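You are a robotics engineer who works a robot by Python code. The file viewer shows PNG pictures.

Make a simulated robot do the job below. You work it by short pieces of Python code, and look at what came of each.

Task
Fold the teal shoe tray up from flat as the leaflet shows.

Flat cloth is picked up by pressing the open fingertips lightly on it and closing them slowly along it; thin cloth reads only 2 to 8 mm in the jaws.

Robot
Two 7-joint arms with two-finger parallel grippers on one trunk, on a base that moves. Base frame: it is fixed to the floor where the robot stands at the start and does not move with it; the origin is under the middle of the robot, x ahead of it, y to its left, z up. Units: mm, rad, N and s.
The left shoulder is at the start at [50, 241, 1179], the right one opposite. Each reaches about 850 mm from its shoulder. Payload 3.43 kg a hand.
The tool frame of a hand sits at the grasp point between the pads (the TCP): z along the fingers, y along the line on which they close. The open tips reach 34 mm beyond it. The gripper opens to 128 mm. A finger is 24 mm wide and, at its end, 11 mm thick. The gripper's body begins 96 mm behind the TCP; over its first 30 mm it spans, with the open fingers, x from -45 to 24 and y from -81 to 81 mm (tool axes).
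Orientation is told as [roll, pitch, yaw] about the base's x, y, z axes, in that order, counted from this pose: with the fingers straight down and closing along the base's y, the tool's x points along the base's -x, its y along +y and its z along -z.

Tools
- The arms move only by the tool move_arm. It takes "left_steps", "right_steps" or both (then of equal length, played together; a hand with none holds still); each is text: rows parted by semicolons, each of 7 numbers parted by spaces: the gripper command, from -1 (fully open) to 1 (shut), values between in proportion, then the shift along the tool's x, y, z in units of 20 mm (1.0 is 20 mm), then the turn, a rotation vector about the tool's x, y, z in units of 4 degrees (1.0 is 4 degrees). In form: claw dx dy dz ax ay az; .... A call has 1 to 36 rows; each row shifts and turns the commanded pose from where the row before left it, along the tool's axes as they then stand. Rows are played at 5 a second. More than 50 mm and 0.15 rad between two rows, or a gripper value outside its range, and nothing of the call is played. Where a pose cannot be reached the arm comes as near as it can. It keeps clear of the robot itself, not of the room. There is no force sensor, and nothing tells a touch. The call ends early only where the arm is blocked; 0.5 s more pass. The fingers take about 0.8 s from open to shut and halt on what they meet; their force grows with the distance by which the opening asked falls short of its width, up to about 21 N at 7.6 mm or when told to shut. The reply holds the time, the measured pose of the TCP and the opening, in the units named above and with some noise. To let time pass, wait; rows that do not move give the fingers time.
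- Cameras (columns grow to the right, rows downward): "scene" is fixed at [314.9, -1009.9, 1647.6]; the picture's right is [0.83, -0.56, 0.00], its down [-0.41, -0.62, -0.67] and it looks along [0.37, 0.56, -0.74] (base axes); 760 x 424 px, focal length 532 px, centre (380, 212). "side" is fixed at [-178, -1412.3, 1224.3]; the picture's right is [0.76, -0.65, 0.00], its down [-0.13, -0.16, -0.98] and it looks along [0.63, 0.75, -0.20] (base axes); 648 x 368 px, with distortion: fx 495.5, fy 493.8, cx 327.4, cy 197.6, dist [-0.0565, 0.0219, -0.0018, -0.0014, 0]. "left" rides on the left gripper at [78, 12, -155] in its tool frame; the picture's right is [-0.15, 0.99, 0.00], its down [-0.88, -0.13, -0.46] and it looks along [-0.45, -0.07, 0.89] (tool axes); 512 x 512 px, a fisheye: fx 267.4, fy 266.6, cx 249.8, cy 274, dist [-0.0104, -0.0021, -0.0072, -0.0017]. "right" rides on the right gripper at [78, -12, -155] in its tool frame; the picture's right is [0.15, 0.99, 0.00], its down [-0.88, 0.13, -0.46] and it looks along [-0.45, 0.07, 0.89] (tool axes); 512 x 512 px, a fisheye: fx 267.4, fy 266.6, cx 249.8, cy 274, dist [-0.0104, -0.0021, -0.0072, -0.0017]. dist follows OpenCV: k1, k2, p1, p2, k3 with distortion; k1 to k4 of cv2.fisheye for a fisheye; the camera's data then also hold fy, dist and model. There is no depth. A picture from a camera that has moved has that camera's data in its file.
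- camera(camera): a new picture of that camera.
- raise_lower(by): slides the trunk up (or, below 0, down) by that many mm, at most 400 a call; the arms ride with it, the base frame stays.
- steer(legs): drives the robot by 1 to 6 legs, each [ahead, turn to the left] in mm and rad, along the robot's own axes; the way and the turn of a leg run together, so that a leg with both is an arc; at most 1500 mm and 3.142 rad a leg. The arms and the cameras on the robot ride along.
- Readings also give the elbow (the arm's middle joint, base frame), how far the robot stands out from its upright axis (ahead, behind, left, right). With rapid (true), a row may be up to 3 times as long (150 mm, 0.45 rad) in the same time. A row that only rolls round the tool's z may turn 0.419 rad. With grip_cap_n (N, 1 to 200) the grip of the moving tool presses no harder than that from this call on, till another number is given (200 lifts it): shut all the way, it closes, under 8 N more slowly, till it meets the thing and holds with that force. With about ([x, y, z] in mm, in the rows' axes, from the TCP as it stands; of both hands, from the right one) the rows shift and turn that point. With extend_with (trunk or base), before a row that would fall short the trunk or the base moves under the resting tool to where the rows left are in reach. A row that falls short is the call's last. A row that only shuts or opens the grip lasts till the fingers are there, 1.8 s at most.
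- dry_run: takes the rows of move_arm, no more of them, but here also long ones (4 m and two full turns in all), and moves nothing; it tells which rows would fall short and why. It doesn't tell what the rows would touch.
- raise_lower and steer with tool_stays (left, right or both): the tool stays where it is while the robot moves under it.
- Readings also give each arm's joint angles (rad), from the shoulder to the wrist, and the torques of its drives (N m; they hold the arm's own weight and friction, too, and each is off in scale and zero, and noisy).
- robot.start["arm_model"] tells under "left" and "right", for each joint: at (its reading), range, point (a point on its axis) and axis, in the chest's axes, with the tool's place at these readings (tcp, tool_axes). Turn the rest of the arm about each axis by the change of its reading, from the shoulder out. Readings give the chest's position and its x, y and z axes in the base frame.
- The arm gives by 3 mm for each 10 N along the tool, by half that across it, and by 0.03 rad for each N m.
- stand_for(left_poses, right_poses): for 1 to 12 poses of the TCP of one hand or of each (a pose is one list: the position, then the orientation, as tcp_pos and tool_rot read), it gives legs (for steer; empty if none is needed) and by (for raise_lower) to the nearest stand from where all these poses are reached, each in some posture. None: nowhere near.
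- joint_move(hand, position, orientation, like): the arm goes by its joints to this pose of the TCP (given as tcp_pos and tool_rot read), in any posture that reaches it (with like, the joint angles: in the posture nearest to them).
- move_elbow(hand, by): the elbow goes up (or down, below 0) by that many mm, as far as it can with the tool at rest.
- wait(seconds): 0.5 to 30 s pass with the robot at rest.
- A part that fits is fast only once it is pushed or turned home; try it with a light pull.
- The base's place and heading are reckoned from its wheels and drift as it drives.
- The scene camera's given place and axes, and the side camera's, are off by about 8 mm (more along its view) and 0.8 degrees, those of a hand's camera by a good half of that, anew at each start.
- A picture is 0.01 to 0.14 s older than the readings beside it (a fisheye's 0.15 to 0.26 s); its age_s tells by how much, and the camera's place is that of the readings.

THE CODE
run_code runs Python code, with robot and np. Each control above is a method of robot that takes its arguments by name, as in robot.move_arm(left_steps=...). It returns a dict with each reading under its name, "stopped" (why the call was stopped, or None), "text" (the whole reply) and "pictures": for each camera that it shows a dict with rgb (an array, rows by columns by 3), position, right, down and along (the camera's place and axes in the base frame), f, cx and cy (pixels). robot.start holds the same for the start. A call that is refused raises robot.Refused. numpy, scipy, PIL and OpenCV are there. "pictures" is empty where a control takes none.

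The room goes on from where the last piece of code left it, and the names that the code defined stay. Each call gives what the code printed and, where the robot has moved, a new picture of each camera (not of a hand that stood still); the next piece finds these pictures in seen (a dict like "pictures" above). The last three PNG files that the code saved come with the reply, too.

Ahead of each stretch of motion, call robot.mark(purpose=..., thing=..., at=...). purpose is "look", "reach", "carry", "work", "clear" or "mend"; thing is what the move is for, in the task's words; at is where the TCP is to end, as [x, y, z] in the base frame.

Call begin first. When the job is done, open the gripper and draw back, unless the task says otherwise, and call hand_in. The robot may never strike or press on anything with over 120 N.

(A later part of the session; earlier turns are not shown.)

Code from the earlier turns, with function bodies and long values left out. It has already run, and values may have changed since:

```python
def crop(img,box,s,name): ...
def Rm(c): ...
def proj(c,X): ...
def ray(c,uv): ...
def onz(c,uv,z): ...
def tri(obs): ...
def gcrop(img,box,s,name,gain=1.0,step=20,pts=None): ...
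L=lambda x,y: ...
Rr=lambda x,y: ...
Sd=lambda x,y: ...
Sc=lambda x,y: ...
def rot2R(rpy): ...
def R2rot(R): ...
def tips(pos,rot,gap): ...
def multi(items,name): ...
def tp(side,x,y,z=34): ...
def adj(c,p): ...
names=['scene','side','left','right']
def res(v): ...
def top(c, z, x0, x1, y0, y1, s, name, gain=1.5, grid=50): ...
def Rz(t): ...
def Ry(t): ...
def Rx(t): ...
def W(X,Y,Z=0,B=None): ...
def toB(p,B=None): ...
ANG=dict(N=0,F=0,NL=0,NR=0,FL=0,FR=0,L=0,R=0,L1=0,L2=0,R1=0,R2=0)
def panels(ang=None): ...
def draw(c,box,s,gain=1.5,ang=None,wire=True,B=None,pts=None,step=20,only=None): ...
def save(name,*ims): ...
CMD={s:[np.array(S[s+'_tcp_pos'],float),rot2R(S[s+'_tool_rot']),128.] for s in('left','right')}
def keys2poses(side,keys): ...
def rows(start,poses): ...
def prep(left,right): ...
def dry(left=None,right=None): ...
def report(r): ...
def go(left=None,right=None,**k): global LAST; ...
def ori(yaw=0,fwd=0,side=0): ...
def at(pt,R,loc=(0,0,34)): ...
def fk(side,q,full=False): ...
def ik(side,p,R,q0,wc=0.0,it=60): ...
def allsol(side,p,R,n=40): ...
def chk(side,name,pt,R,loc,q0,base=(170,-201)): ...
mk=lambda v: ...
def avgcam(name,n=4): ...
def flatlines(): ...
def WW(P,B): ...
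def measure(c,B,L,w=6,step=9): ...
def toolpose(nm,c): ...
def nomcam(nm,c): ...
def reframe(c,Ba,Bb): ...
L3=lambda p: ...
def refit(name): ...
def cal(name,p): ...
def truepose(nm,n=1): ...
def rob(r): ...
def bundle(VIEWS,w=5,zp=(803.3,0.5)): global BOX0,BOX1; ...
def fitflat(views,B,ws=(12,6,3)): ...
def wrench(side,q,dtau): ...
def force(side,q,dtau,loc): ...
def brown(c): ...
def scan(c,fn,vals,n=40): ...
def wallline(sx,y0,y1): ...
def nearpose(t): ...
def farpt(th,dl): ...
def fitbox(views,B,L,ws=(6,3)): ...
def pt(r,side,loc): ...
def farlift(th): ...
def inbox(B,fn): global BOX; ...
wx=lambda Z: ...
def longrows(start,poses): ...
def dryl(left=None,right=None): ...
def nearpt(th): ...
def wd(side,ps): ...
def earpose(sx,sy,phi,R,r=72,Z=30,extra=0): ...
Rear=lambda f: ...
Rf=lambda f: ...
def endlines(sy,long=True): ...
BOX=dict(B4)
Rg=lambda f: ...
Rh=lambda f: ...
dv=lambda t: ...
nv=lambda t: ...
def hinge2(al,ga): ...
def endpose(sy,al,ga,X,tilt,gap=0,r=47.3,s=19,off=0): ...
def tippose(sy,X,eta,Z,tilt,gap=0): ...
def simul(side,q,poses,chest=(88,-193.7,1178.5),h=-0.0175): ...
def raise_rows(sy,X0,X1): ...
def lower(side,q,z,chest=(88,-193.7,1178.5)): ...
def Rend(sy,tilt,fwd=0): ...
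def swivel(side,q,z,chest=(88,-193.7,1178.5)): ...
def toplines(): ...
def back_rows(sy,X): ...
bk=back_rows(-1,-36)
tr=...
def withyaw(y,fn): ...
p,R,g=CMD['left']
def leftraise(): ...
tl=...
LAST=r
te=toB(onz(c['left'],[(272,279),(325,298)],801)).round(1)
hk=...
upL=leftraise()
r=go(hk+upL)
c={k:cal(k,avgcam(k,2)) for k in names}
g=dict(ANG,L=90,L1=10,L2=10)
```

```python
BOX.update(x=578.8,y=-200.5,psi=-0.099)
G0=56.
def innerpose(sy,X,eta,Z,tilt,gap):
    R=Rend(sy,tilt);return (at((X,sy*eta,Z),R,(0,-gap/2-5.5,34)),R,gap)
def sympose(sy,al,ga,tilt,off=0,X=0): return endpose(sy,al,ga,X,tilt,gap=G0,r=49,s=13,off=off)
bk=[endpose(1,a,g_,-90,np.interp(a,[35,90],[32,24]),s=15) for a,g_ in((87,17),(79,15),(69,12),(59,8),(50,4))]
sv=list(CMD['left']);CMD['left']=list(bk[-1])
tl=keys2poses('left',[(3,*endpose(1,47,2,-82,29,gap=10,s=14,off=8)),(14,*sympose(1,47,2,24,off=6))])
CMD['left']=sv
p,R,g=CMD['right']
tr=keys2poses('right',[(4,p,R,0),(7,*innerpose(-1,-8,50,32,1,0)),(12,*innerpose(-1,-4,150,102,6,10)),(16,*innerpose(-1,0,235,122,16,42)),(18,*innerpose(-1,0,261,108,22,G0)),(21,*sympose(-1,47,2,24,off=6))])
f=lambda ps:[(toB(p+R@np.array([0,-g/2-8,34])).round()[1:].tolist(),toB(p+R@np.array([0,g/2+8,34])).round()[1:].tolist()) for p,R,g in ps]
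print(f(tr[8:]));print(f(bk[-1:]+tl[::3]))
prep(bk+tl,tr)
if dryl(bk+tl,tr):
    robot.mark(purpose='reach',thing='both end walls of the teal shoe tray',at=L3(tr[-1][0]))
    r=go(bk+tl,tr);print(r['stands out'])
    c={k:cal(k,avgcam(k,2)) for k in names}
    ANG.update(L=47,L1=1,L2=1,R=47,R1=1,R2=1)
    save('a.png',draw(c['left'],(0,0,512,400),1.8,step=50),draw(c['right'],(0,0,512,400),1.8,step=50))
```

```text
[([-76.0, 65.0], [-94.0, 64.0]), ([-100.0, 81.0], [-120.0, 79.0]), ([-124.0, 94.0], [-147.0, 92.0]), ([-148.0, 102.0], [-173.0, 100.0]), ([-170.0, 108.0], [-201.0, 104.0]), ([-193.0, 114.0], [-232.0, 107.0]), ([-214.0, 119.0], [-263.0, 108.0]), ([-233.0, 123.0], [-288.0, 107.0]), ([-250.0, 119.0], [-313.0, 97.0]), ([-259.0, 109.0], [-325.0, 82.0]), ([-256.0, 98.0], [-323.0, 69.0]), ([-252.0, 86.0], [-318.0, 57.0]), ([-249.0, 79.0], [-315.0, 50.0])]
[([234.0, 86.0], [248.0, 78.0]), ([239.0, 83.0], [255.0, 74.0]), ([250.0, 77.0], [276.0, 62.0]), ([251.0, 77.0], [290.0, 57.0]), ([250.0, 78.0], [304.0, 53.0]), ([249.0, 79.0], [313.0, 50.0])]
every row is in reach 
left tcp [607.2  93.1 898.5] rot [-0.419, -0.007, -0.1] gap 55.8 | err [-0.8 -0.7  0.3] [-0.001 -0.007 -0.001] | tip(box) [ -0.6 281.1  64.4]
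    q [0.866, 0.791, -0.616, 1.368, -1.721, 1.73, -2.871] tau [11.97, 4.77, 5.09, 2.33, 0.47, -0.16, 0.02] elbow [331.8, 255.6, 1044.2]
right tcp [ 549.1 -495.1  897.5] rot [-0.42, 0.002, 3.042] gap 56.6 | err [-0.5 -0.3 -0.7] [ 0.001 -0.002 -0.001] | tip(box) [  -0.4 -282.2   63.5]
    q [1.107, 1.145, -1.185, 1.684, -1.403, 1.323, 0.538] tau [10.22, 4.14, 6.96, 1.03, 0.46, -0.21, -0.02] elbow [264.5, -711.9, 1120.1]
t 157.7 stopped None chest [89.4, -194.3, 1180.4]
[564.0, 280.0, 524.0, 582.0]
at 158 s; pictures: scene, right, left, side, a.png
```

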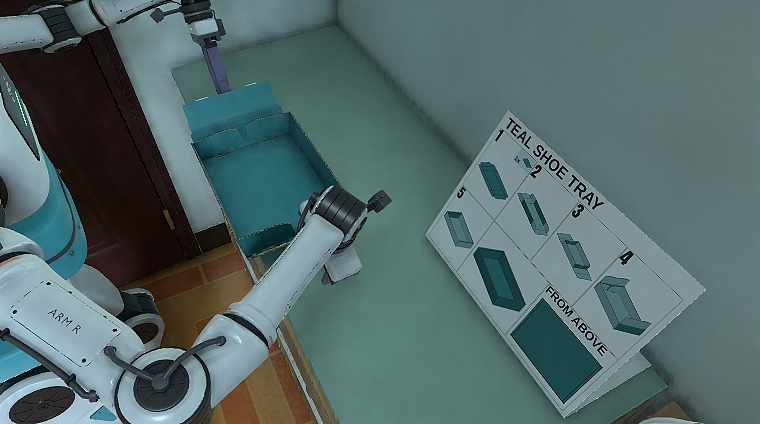

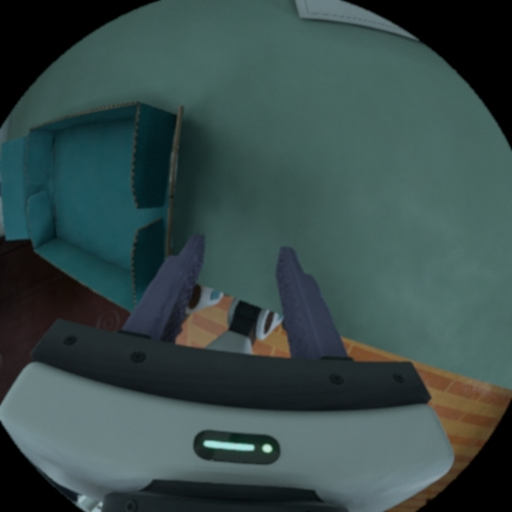

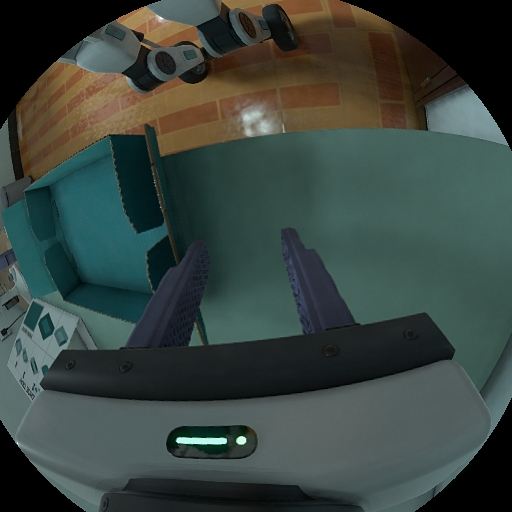

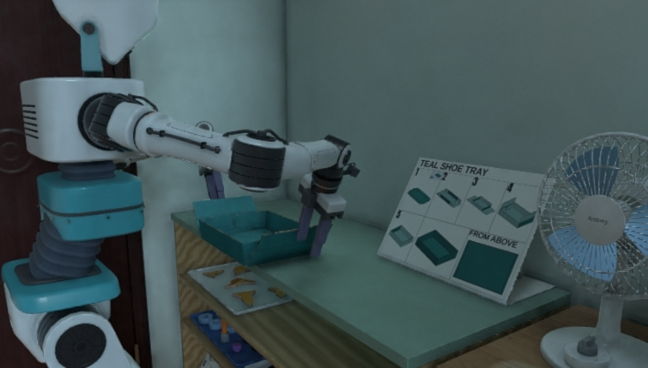

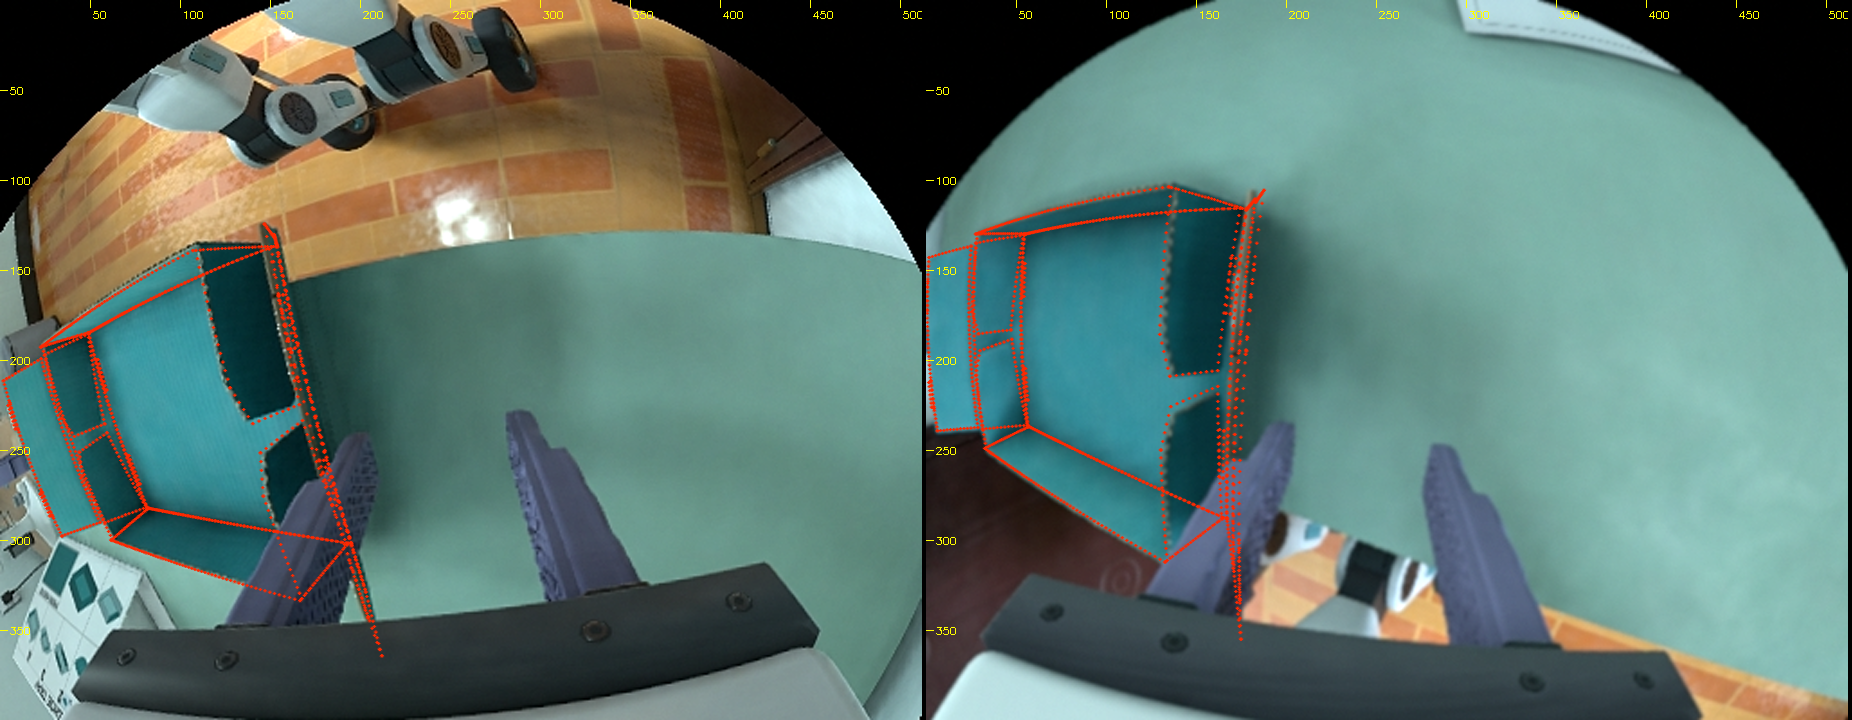

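```python
P={n:cal(n,avgcam(n,3)) for n in ['scene','side','left','right']}
save('a.png',draw(P['left'],(0,0,512,512),1.6,wire=False,step=50),draw(P['right'],(0,0,512,512),1.6,wire=False,step=50))
c=P['scene'];u=proj(c,np.array([W(0,0,30)]))[0];print(u)
b=(int(u[0]-130),int(u[1]-110),int(u[0]+130),int(u[1]+100))
c2=P['side'];u2=proj(c2,np.array([W(0,0,30)]))[0];print(u2)
b2=(int(u2[0]-110),int(u2[1]-100),int(u2[0]+110),int(u2[1]+60))
save('b.png',draw(c,b,4,wire=False),draw(c2,b2,4,wire=False))
```

```text
[267.69366963 177.29777242]
[256.06563049 233.57513459]
at 158 s; pictures: a.png, b.png
```

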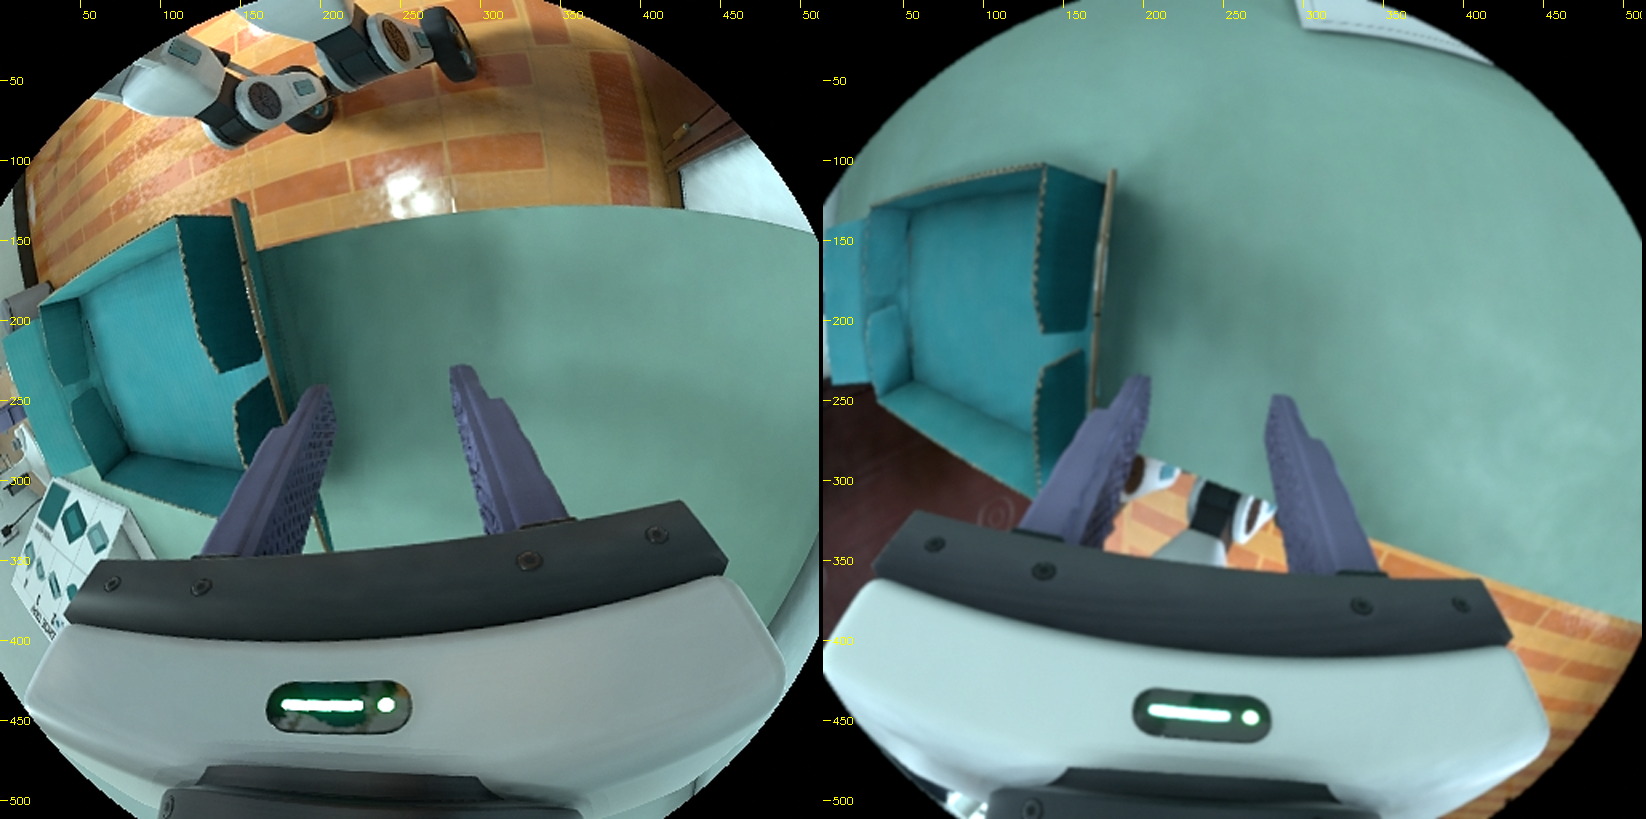

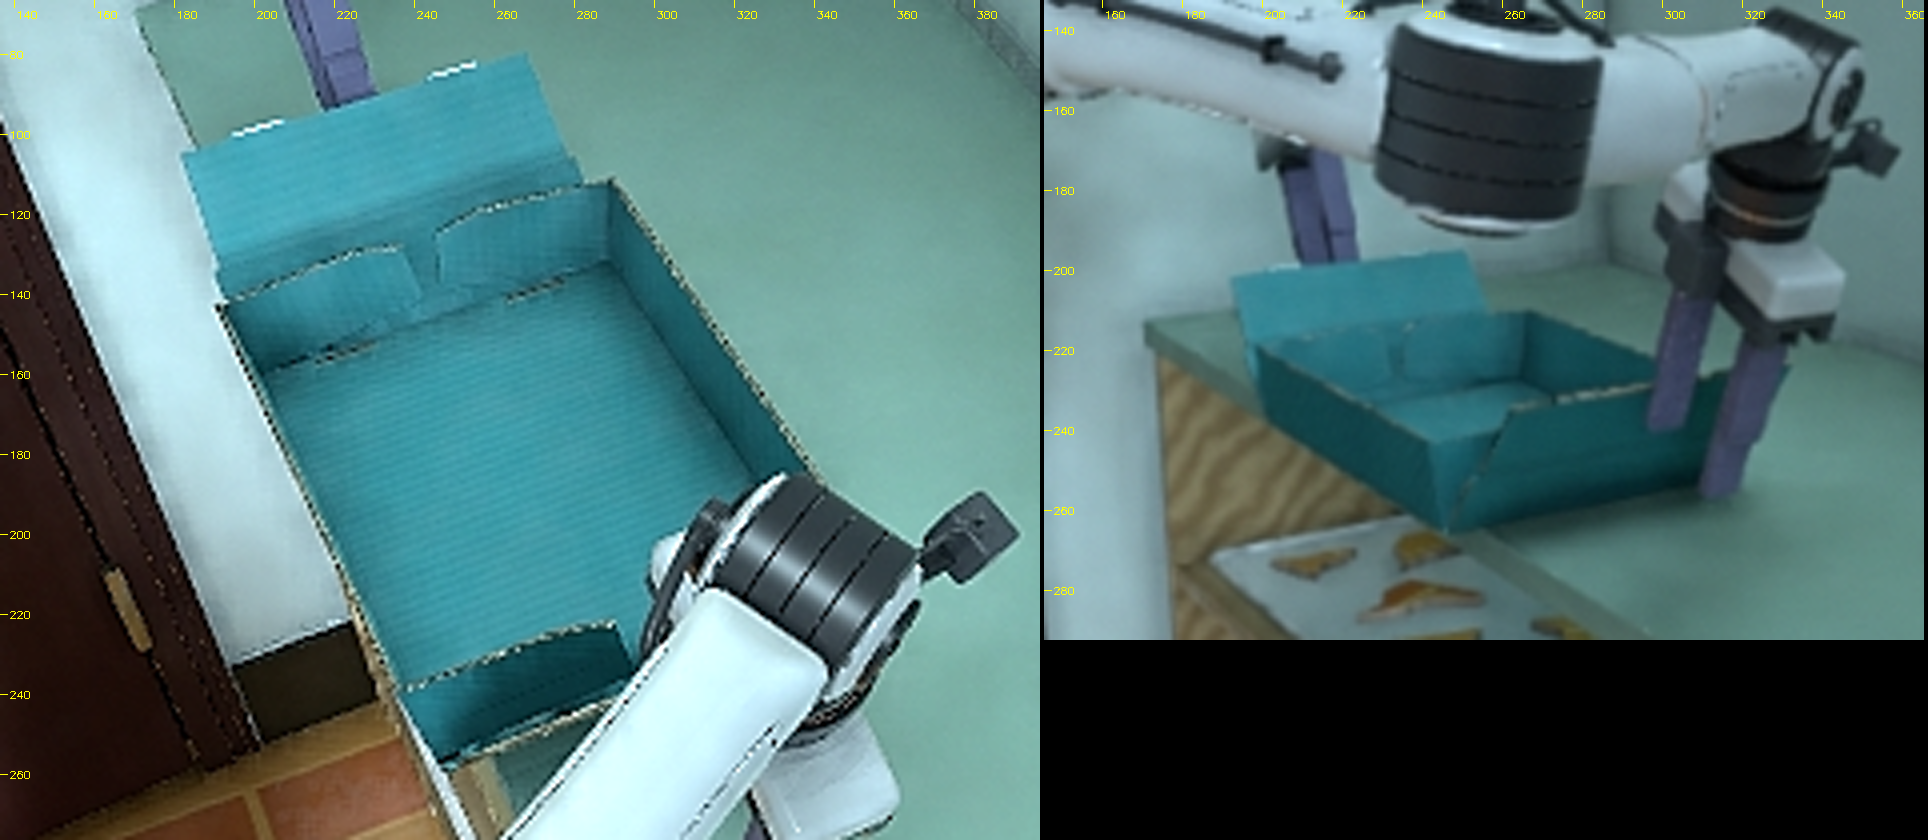

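```python
def rollpose(sy,ga,tilt,gap,r,al=90,X=0,dz=0,de=0):
    th=al+ga;E=hinge2(al,ga)+r*dv(th)-1.5*nv(th);R=Rend(sy,tilt)
    return (at((X,sy*(E[0]+de),E[1]+dz),R,(0,-gap/2,34)),R,gap)
def tips(sy,pose):
    p,R,g=pose
    a=toB(p+R@np.array([0,-g/2,34]));b=toB(p+R@np.array([0,g/2,34]))
    return np.array([sy*a[1],a[2],sy*b[1],b[2]]).round(1)
def seqA(sy):
    K=[(2,)+sympose(sy,48,2,24,off=0),(5,)+sympose(sy,60,7,24),(8,)+sympose(sy,75,13,24),(11,)+sympose(sy,88,19,23),
       (14,)+sympose(sy,90,36,21),(17,)+sympose(sy,90,56,18),(20,)+sympose(sy,90,75,15),(23,)+rollpose(sy,88,15,G0,44),(26,)+rollpose(sy,98,15,G0,44.5)]
    return keys2poses('left' if sy>0 else 'right',K)
PL=seqA(1);PR=seqA(-1)
for i,p in enumerate(PL): print(i+1,tips(1,p))
for s,PP in(('left',PL),('right',PR)):
    o=simul(s,np.array(LAST[s+'_joint angles']),PP)
    for i in (0,8,16,25): print(s,o[i][0].round(2),o[i][1].round(0),np.round(o[i][2],3))
dryl(PL,PR)
```

```text
1 [253.7  77.1 304.8  54.3]
2 [249.2  79.5 300.4  56.8]
3 [241.8  83.5 293.   60.7]
4 [231.4  88.8 282.6  66. ]
5 [220.5  94.  271.7  71.2]
6 [209.5  99.1 260.7  76.3]
7 [198.  104.  249.1  81.2]
8 [186.6 107.  237.7  84.3]
9 [175.1 108.4 226.3  85.7]
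10 [163.9 109.1 215.3  86.8]
11 [154.6 109.2 206.1  87.3]
12 [147.4 108.2 199.2  86.8]
13 [141.5 106.2 193.5  85.4]
14 [136.  103.8 188.3  83.8]
15 [130.8 100.8 183.4  81.6]
16 [126.   97.  179.   78.8]
17 [121.9  92.9 175.1  75.6]
18 [118.2  88.2 171.8  72.1]
19 [115.   83.1 168.9  68.1]
20 [112.7  78.7 166.8  64.2]
21 [111.1  75.2 165.2  60.7]
22 [110.   71.8 164.1  57.3]
23 [109.3  68.7 163.4  54.2]
24 [109.   65.4 163.1  51. ]
25 [108.7  62.4 162.8  47.9]
26 [108.6  60.6 162.7  46.1]
left [ 0.88  0.78 -0.62  1.36 -1.72  1.74 -2.86] [ 332.  253. 1046.] 0.0
left [ 0.93  0.68 -0.65  1.51 -1.74  1.77 -2.62] [ 354.  228. 1043.] 0.001
left [ 0.97  0.56 -0.76  1.56 -1.86  1.78 -2.47] [ 375.  197. 1038.] 0.0
left [ 0.95  0.52 -0.82  1.55 -1.93  1.75 -2.45] [ 376.  185. 1028.] 0.004
right [ 1.12  1.13 -1.18  1.67 -1.4   1.34  0.54] [ 266. -711. 1121.] 0.0
right [ 1.21  0.98 -1.19  1.75 -1.46  1.38  0.79] [ 307. -686. 1119.] 0.001
right [ 1.26  0.8  -1.26  1.74 -1.59  1.42  0.98] [ 350. -649. 1114.] 0.0
right [ 1.24  0.73 -1.32  1.71 -1.67  1.41  1.02] [ 362. -632. 1104.] 0.004
every row is in reach
at 158 s; pictures: scene, side
```

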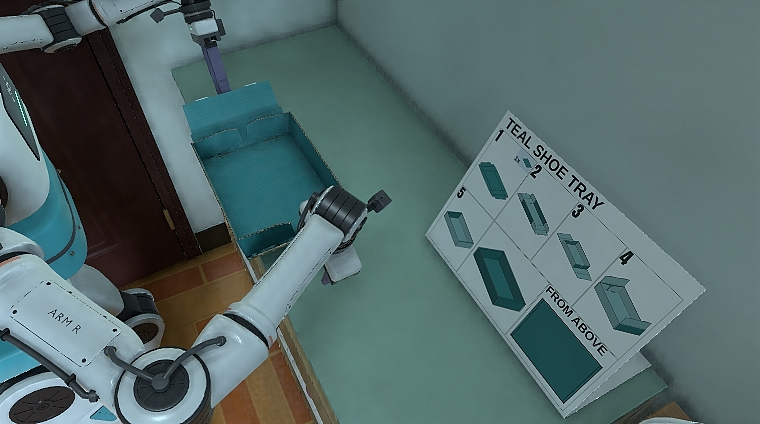

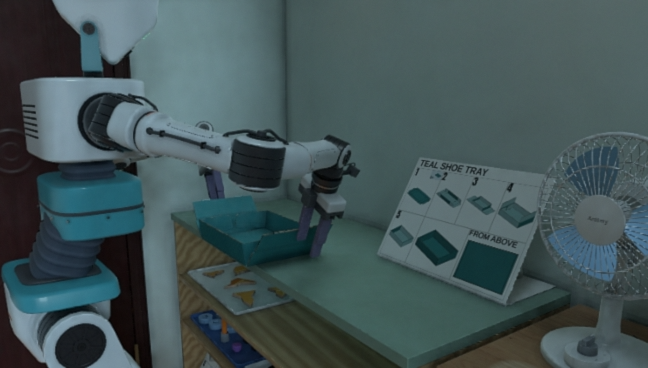

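```python
def seqA(sy):
    K=[(2,)+sympose(sy,48,2,24,off=0),(5,)+sympose(sy,60,7,24),(8,)+sympose(sy,75,13,24),(11,)+sympose(sy,88,19,23),
       (14,)+sympose(sy,90,36,21),(18,)+sympose(sy,90,58,18)]
    return keys2poses('left' if sy>0 else 'right',K)
PL=seqA(1);PR=seqA(-1)
robot.mark(purpose='work',thing='end walls of the teal shoe tray',at=L3(PL[-1][0]))
r=go(PL,PR)
ANG.update(L=90,R=90,L1=29,L2=29,R1=29,R2=29)
def look(tag='',wire=True,only=None):
    global P
    P={n:cal(n,avgcam(n,3)) for n in ['scene','side','left','right']}
    save('a.png',draw(P['left'],(40,60,400,400),2.6,wire=wire,step=50,only=only),draw(P['right'],(40,60,400,400),2.6,wire=wire,step=50,only=only))
    c=P['scene'];u=proj(c,np.array([W(0,0,30)]))[0]
    b=(int(u[0]-110),int(u[1]-110),int(u[0]+110),int(u[1]+110))
    c2=P['side'];u2=proj(c2,np.array([W(0,0,30)]))[0]
    b2=(int(u2[0]-85),int(u2[1]-70),int(u2[0]+85),int(u2[1]+50))
    save('b.png',draw(c,b,4,wire=False),draw(c2,b2,6,gain=2,wire=False))
look()
```

```text
left tcp [595.3 -42.5 919.2] rot [-0.312, -0.004, -0.095] gap 55.1 | err [0.9 1.  1. ] [ 0.002 -0.004  0.004] | tip(box) [  1.  148.4  83.8]
    q [0.991, 0.592, -0.812, 1.578, -1.824, 1.744, -2.445] tau [12.99, -0.88, 4.82, 3.22, 0.9, -0.82, 0.11] elbow [376.7, 202.7, 1044.0]
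right tcp [ 561.1 -358.3  917.1] rot [-0.313, -0.001, 3.038] gap 55.8 | err [-2.1 -0.8 -1.1] [-0.001  0.001 -0.005] | tip(box) [  -2.  -148.3   81.8]
    q [1.244, 0.801, -1.253, 1.756, -1.607, 1.426, 0.99] tau [12.99, -1.09, 6.85, 2.14, 0.6, -1.03, 0.04] elbow [353.1, -647.8, 1110.5]
t 161.6 stopped None chest [90.2, -194.3, 1177.9]
at 162 s; pictures: scene, right, left, side, a.png, b.png
```

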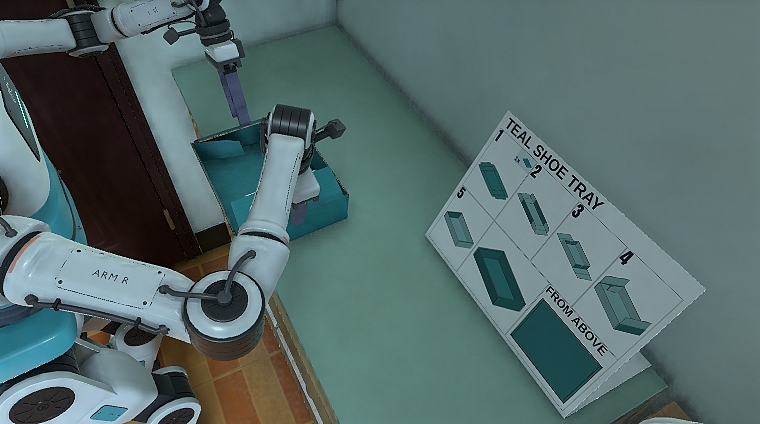

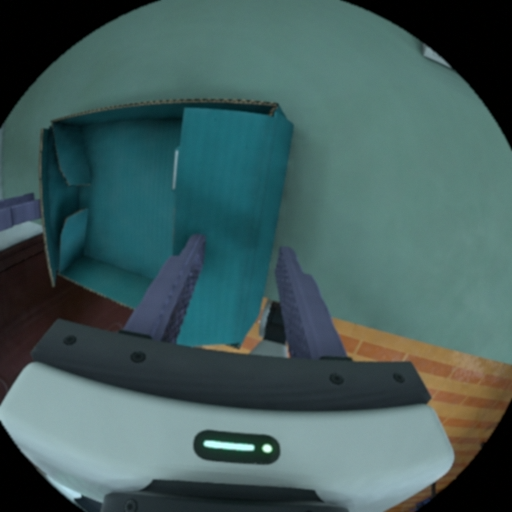

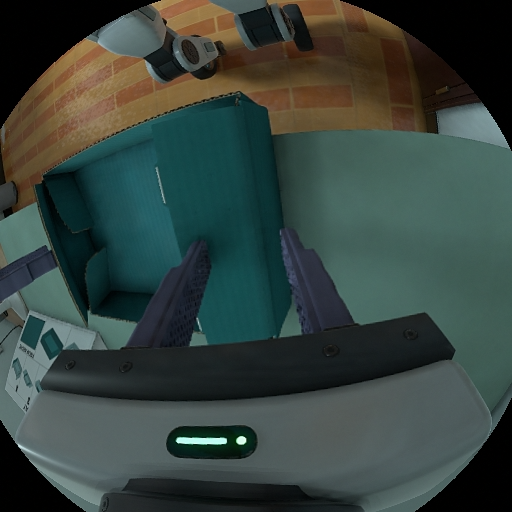

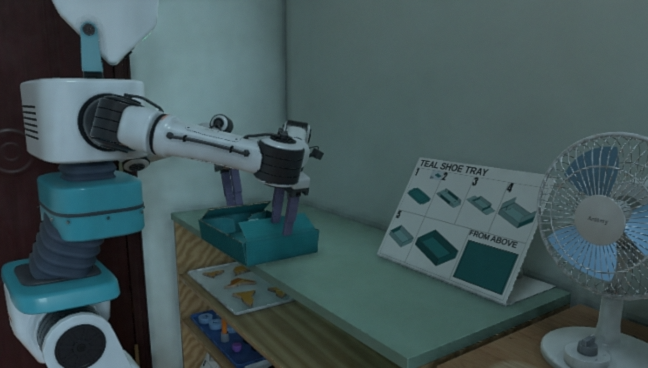

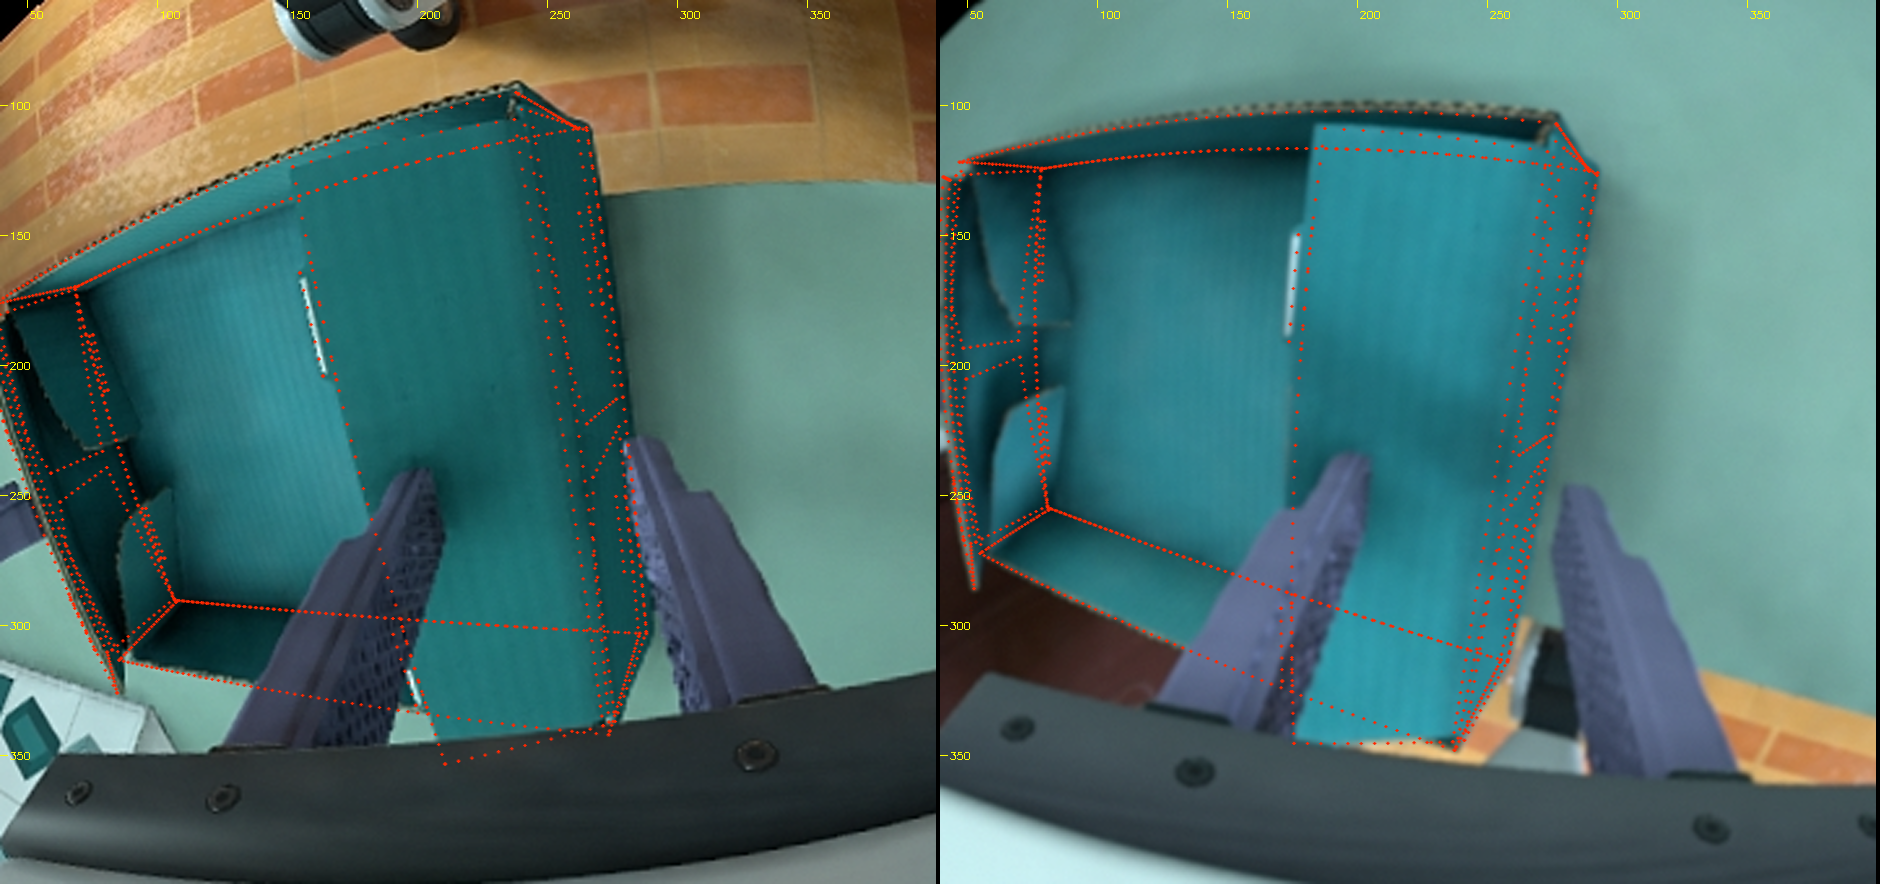

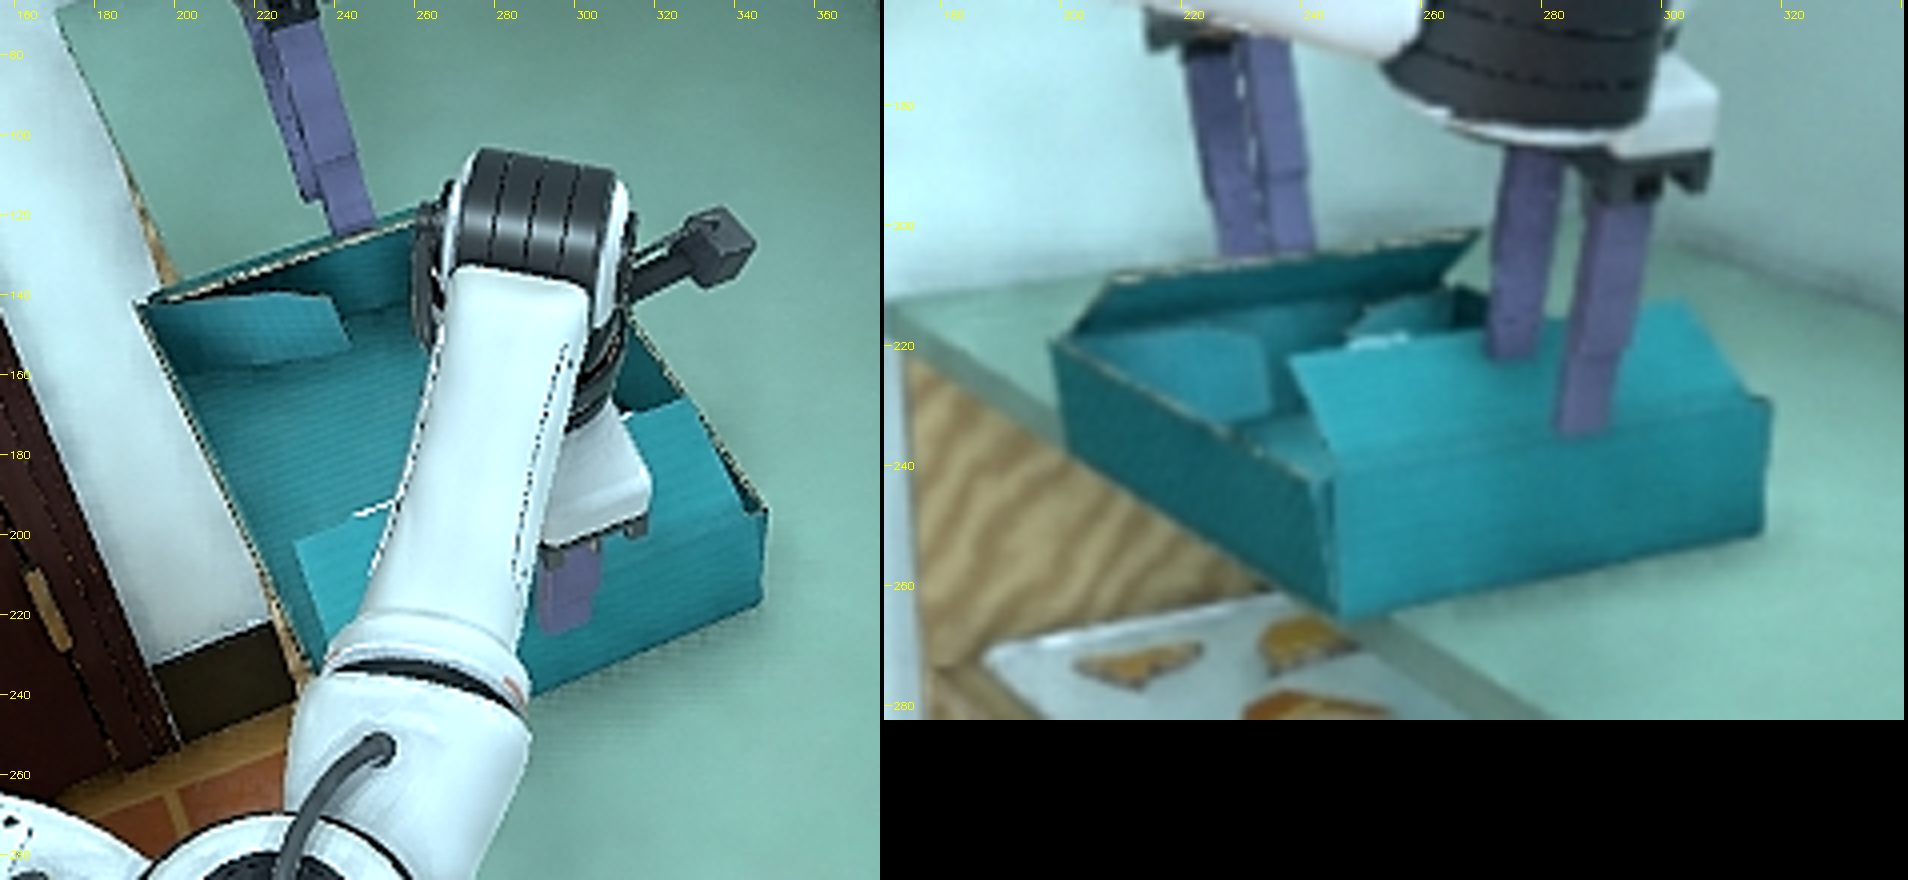

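```python
A2=dict(ANG,L=93,R=93,L1=28,L2=28,R1=28,R2=28,NL=112,FL=112,NR=112,FR=112,N=84,F=84)
save('a.png',draw(P['left'],(140,80,310,250),5.5,gain=2.5,ang=A2,only=['L','Li','Lta','Ltb','N','NL']),draw(P['right'],(140,80,310,250),5.5,gain=1.8,ang=A2,only=['R','Ri','Rta','Rtb','F','FR']))
save('b.png',draw(P['left'],(25,160,145,340),5,gain=3,ang=A2,only=['NR','FR','Ri','R']),draw(P['right'],(25,110,145,300),5,gain=2,ang=A2,only=['NL','FL','Li','L']),draw(P['scene'],(185,100,285,180),7,gain=2,ang=A2,only=['NL','FL','Li','L']))
save('c.png',draw(P['left'],(140,80,310,250),5.5,gain=2.5,wire=False),draw(P['right'],(140,80,310,250),5.5,gain=1.8,wire=False))
```

```text
at 162 s; pictures: a.png, b.png, c.png
```

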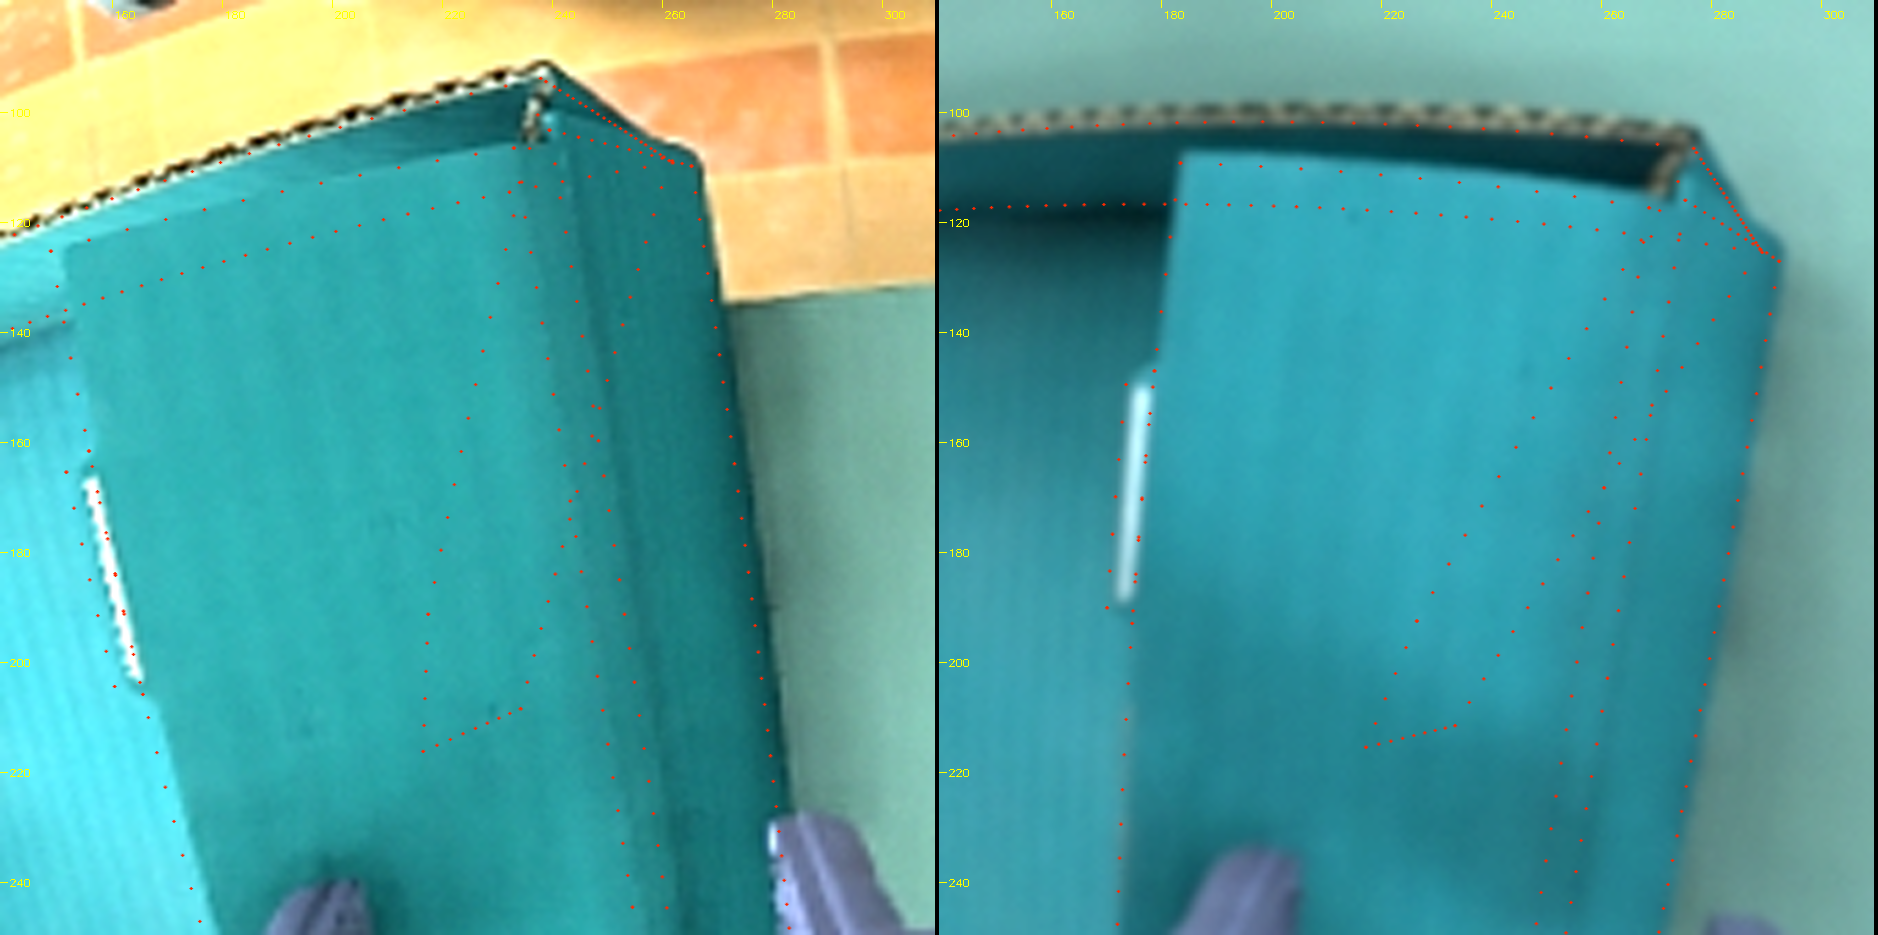

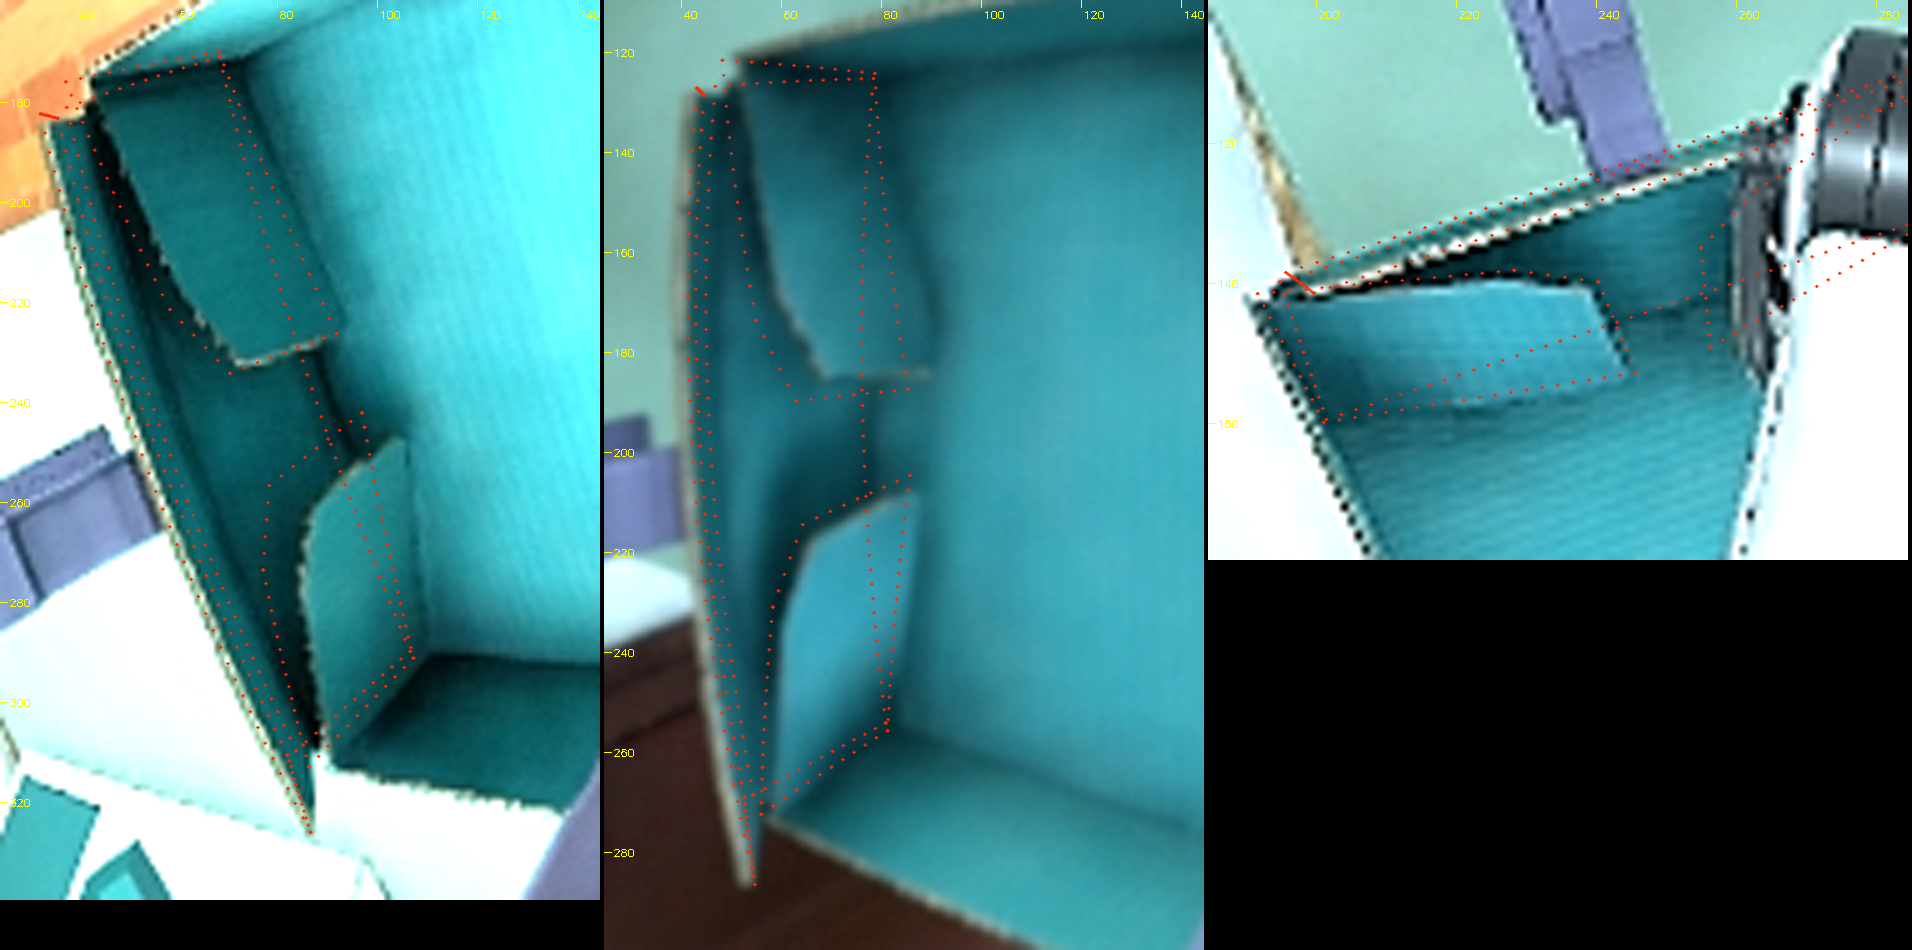

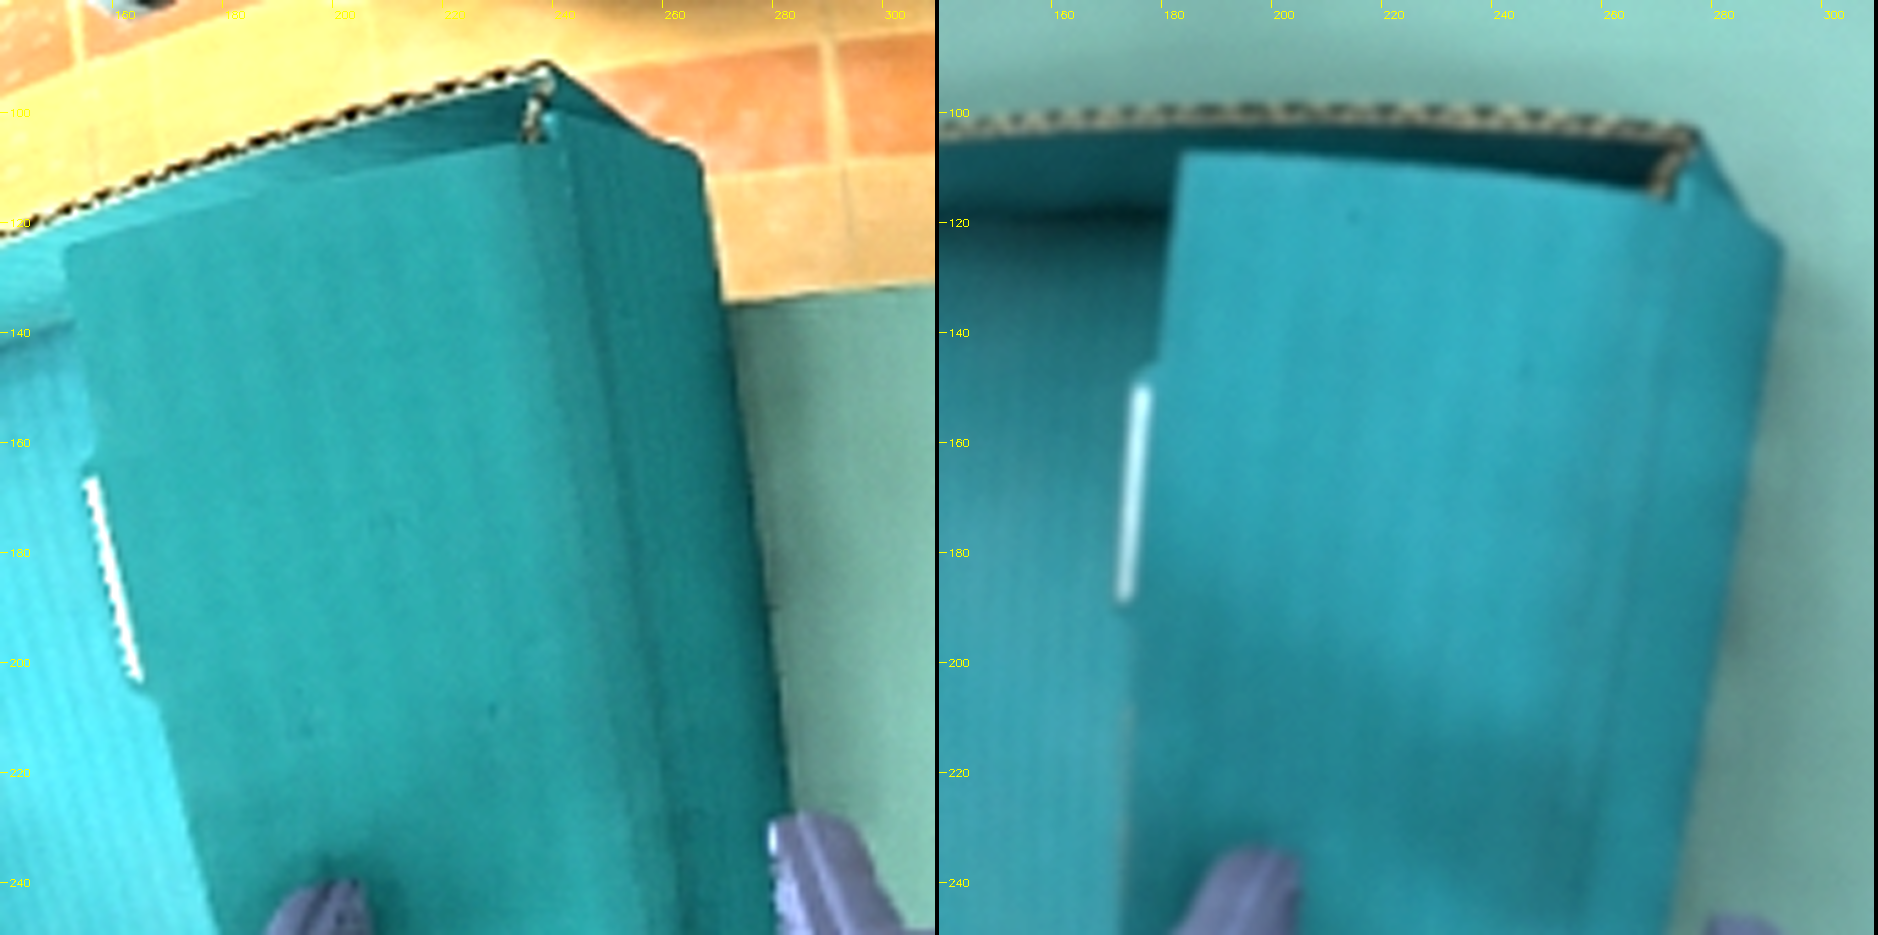

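```python
def cpose(sy,al,th,tilt,rc): return endpose(sy,al,th-al,0,tilt,gap=G0,r=rc,s=13)
def seqB(sy):
    return [cpose(sy,91.8,152,17.5,46.8),cpose(sy,90.7,157.5,16.5,46.4),cpose(sy,89.6,163.5,15.5,46),
            rollpose(sy,170-89,15,G0,40,al=89),rollpose(sy,176-88.5,15,G0,40,al=88.5),rollpose(sy,182-88.5,15,52.5,40,al=88.5),
            rollpose(sy,187-88.5,15,49,40,al=88.5),rollpose(sy,190-88.5,15,49,40,al=88.5)]
PL=seqB(1);PR=seqB(-1)
print(tips(1,CMD['left']))
for i,p in enumerate(PL): print(i+1,tips(1,p))
robot.mark(purpose='work',thing='inner walls of the teal shoe tray',at=L3(PL[-1][0]))
r=go(PL,PR)
ANG.update(L=88.5,R=88.5,L1=51,L2=50.5,R1=51,R2=50.5,NL=95,FL=95,NR=95,FR=95,N=85,F=85)
look()
```

```text
[120.7  91.6 173.9  74.2]
1 [118.3  87.6 171.7  70.8]
2 [117.3  83.6 171.   67.7]
3 [116.5  79.1 170.5  64.1]
4 [115.6  74.4 169.7  59.9]
5 [115.2  70.1 169.3  55.6]
6 [114.8  65.7 165.5  52.1]
7 [114.7  62.  162.   49.3]
8 [114.8  59.8 162.2  47.1]
left tcp [593.5 -54.4 892.8] rot [-0.265, -0.004, -0.1] gap 49.4 | err [ 0.1 -0.5  3.5] [-0.004 -0.004 -0.001] | tip(box) [  0.3 137.9  57. ]
    q [0.977, 0.557, -0.869, 1.566, -1.888, 1.71, -2.431] tau [10.8, 0.67, 3.78, 1.77, 0.06, -0.38, 0.03] elbow [377.4, 194.9, 1036.4]
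right tcp [ 564.1 -345.2  893.8] rot [-0.267, 0.005, 3.039] gap 48.8 | err [-0.1  1.9  4.5] [ 0.005 -0.005 -0.004] | tip(box) [-1.000e-01 -1.365e+02  5.800e+01]
    q [1.227, 0.742, -1.297, 1.731, -1.679, 1.414, 1.023] tau [11.05, 0.95, 5.3, 0.65, -0.2, -0.06, -0.03] elbow [363.1, -637.1, 1106.1]
t 163.6 stopped None chest [89.4, -194.0, 1179.5]
at 164 s; pictures: scene, right, left, side, a.png, b.png
```

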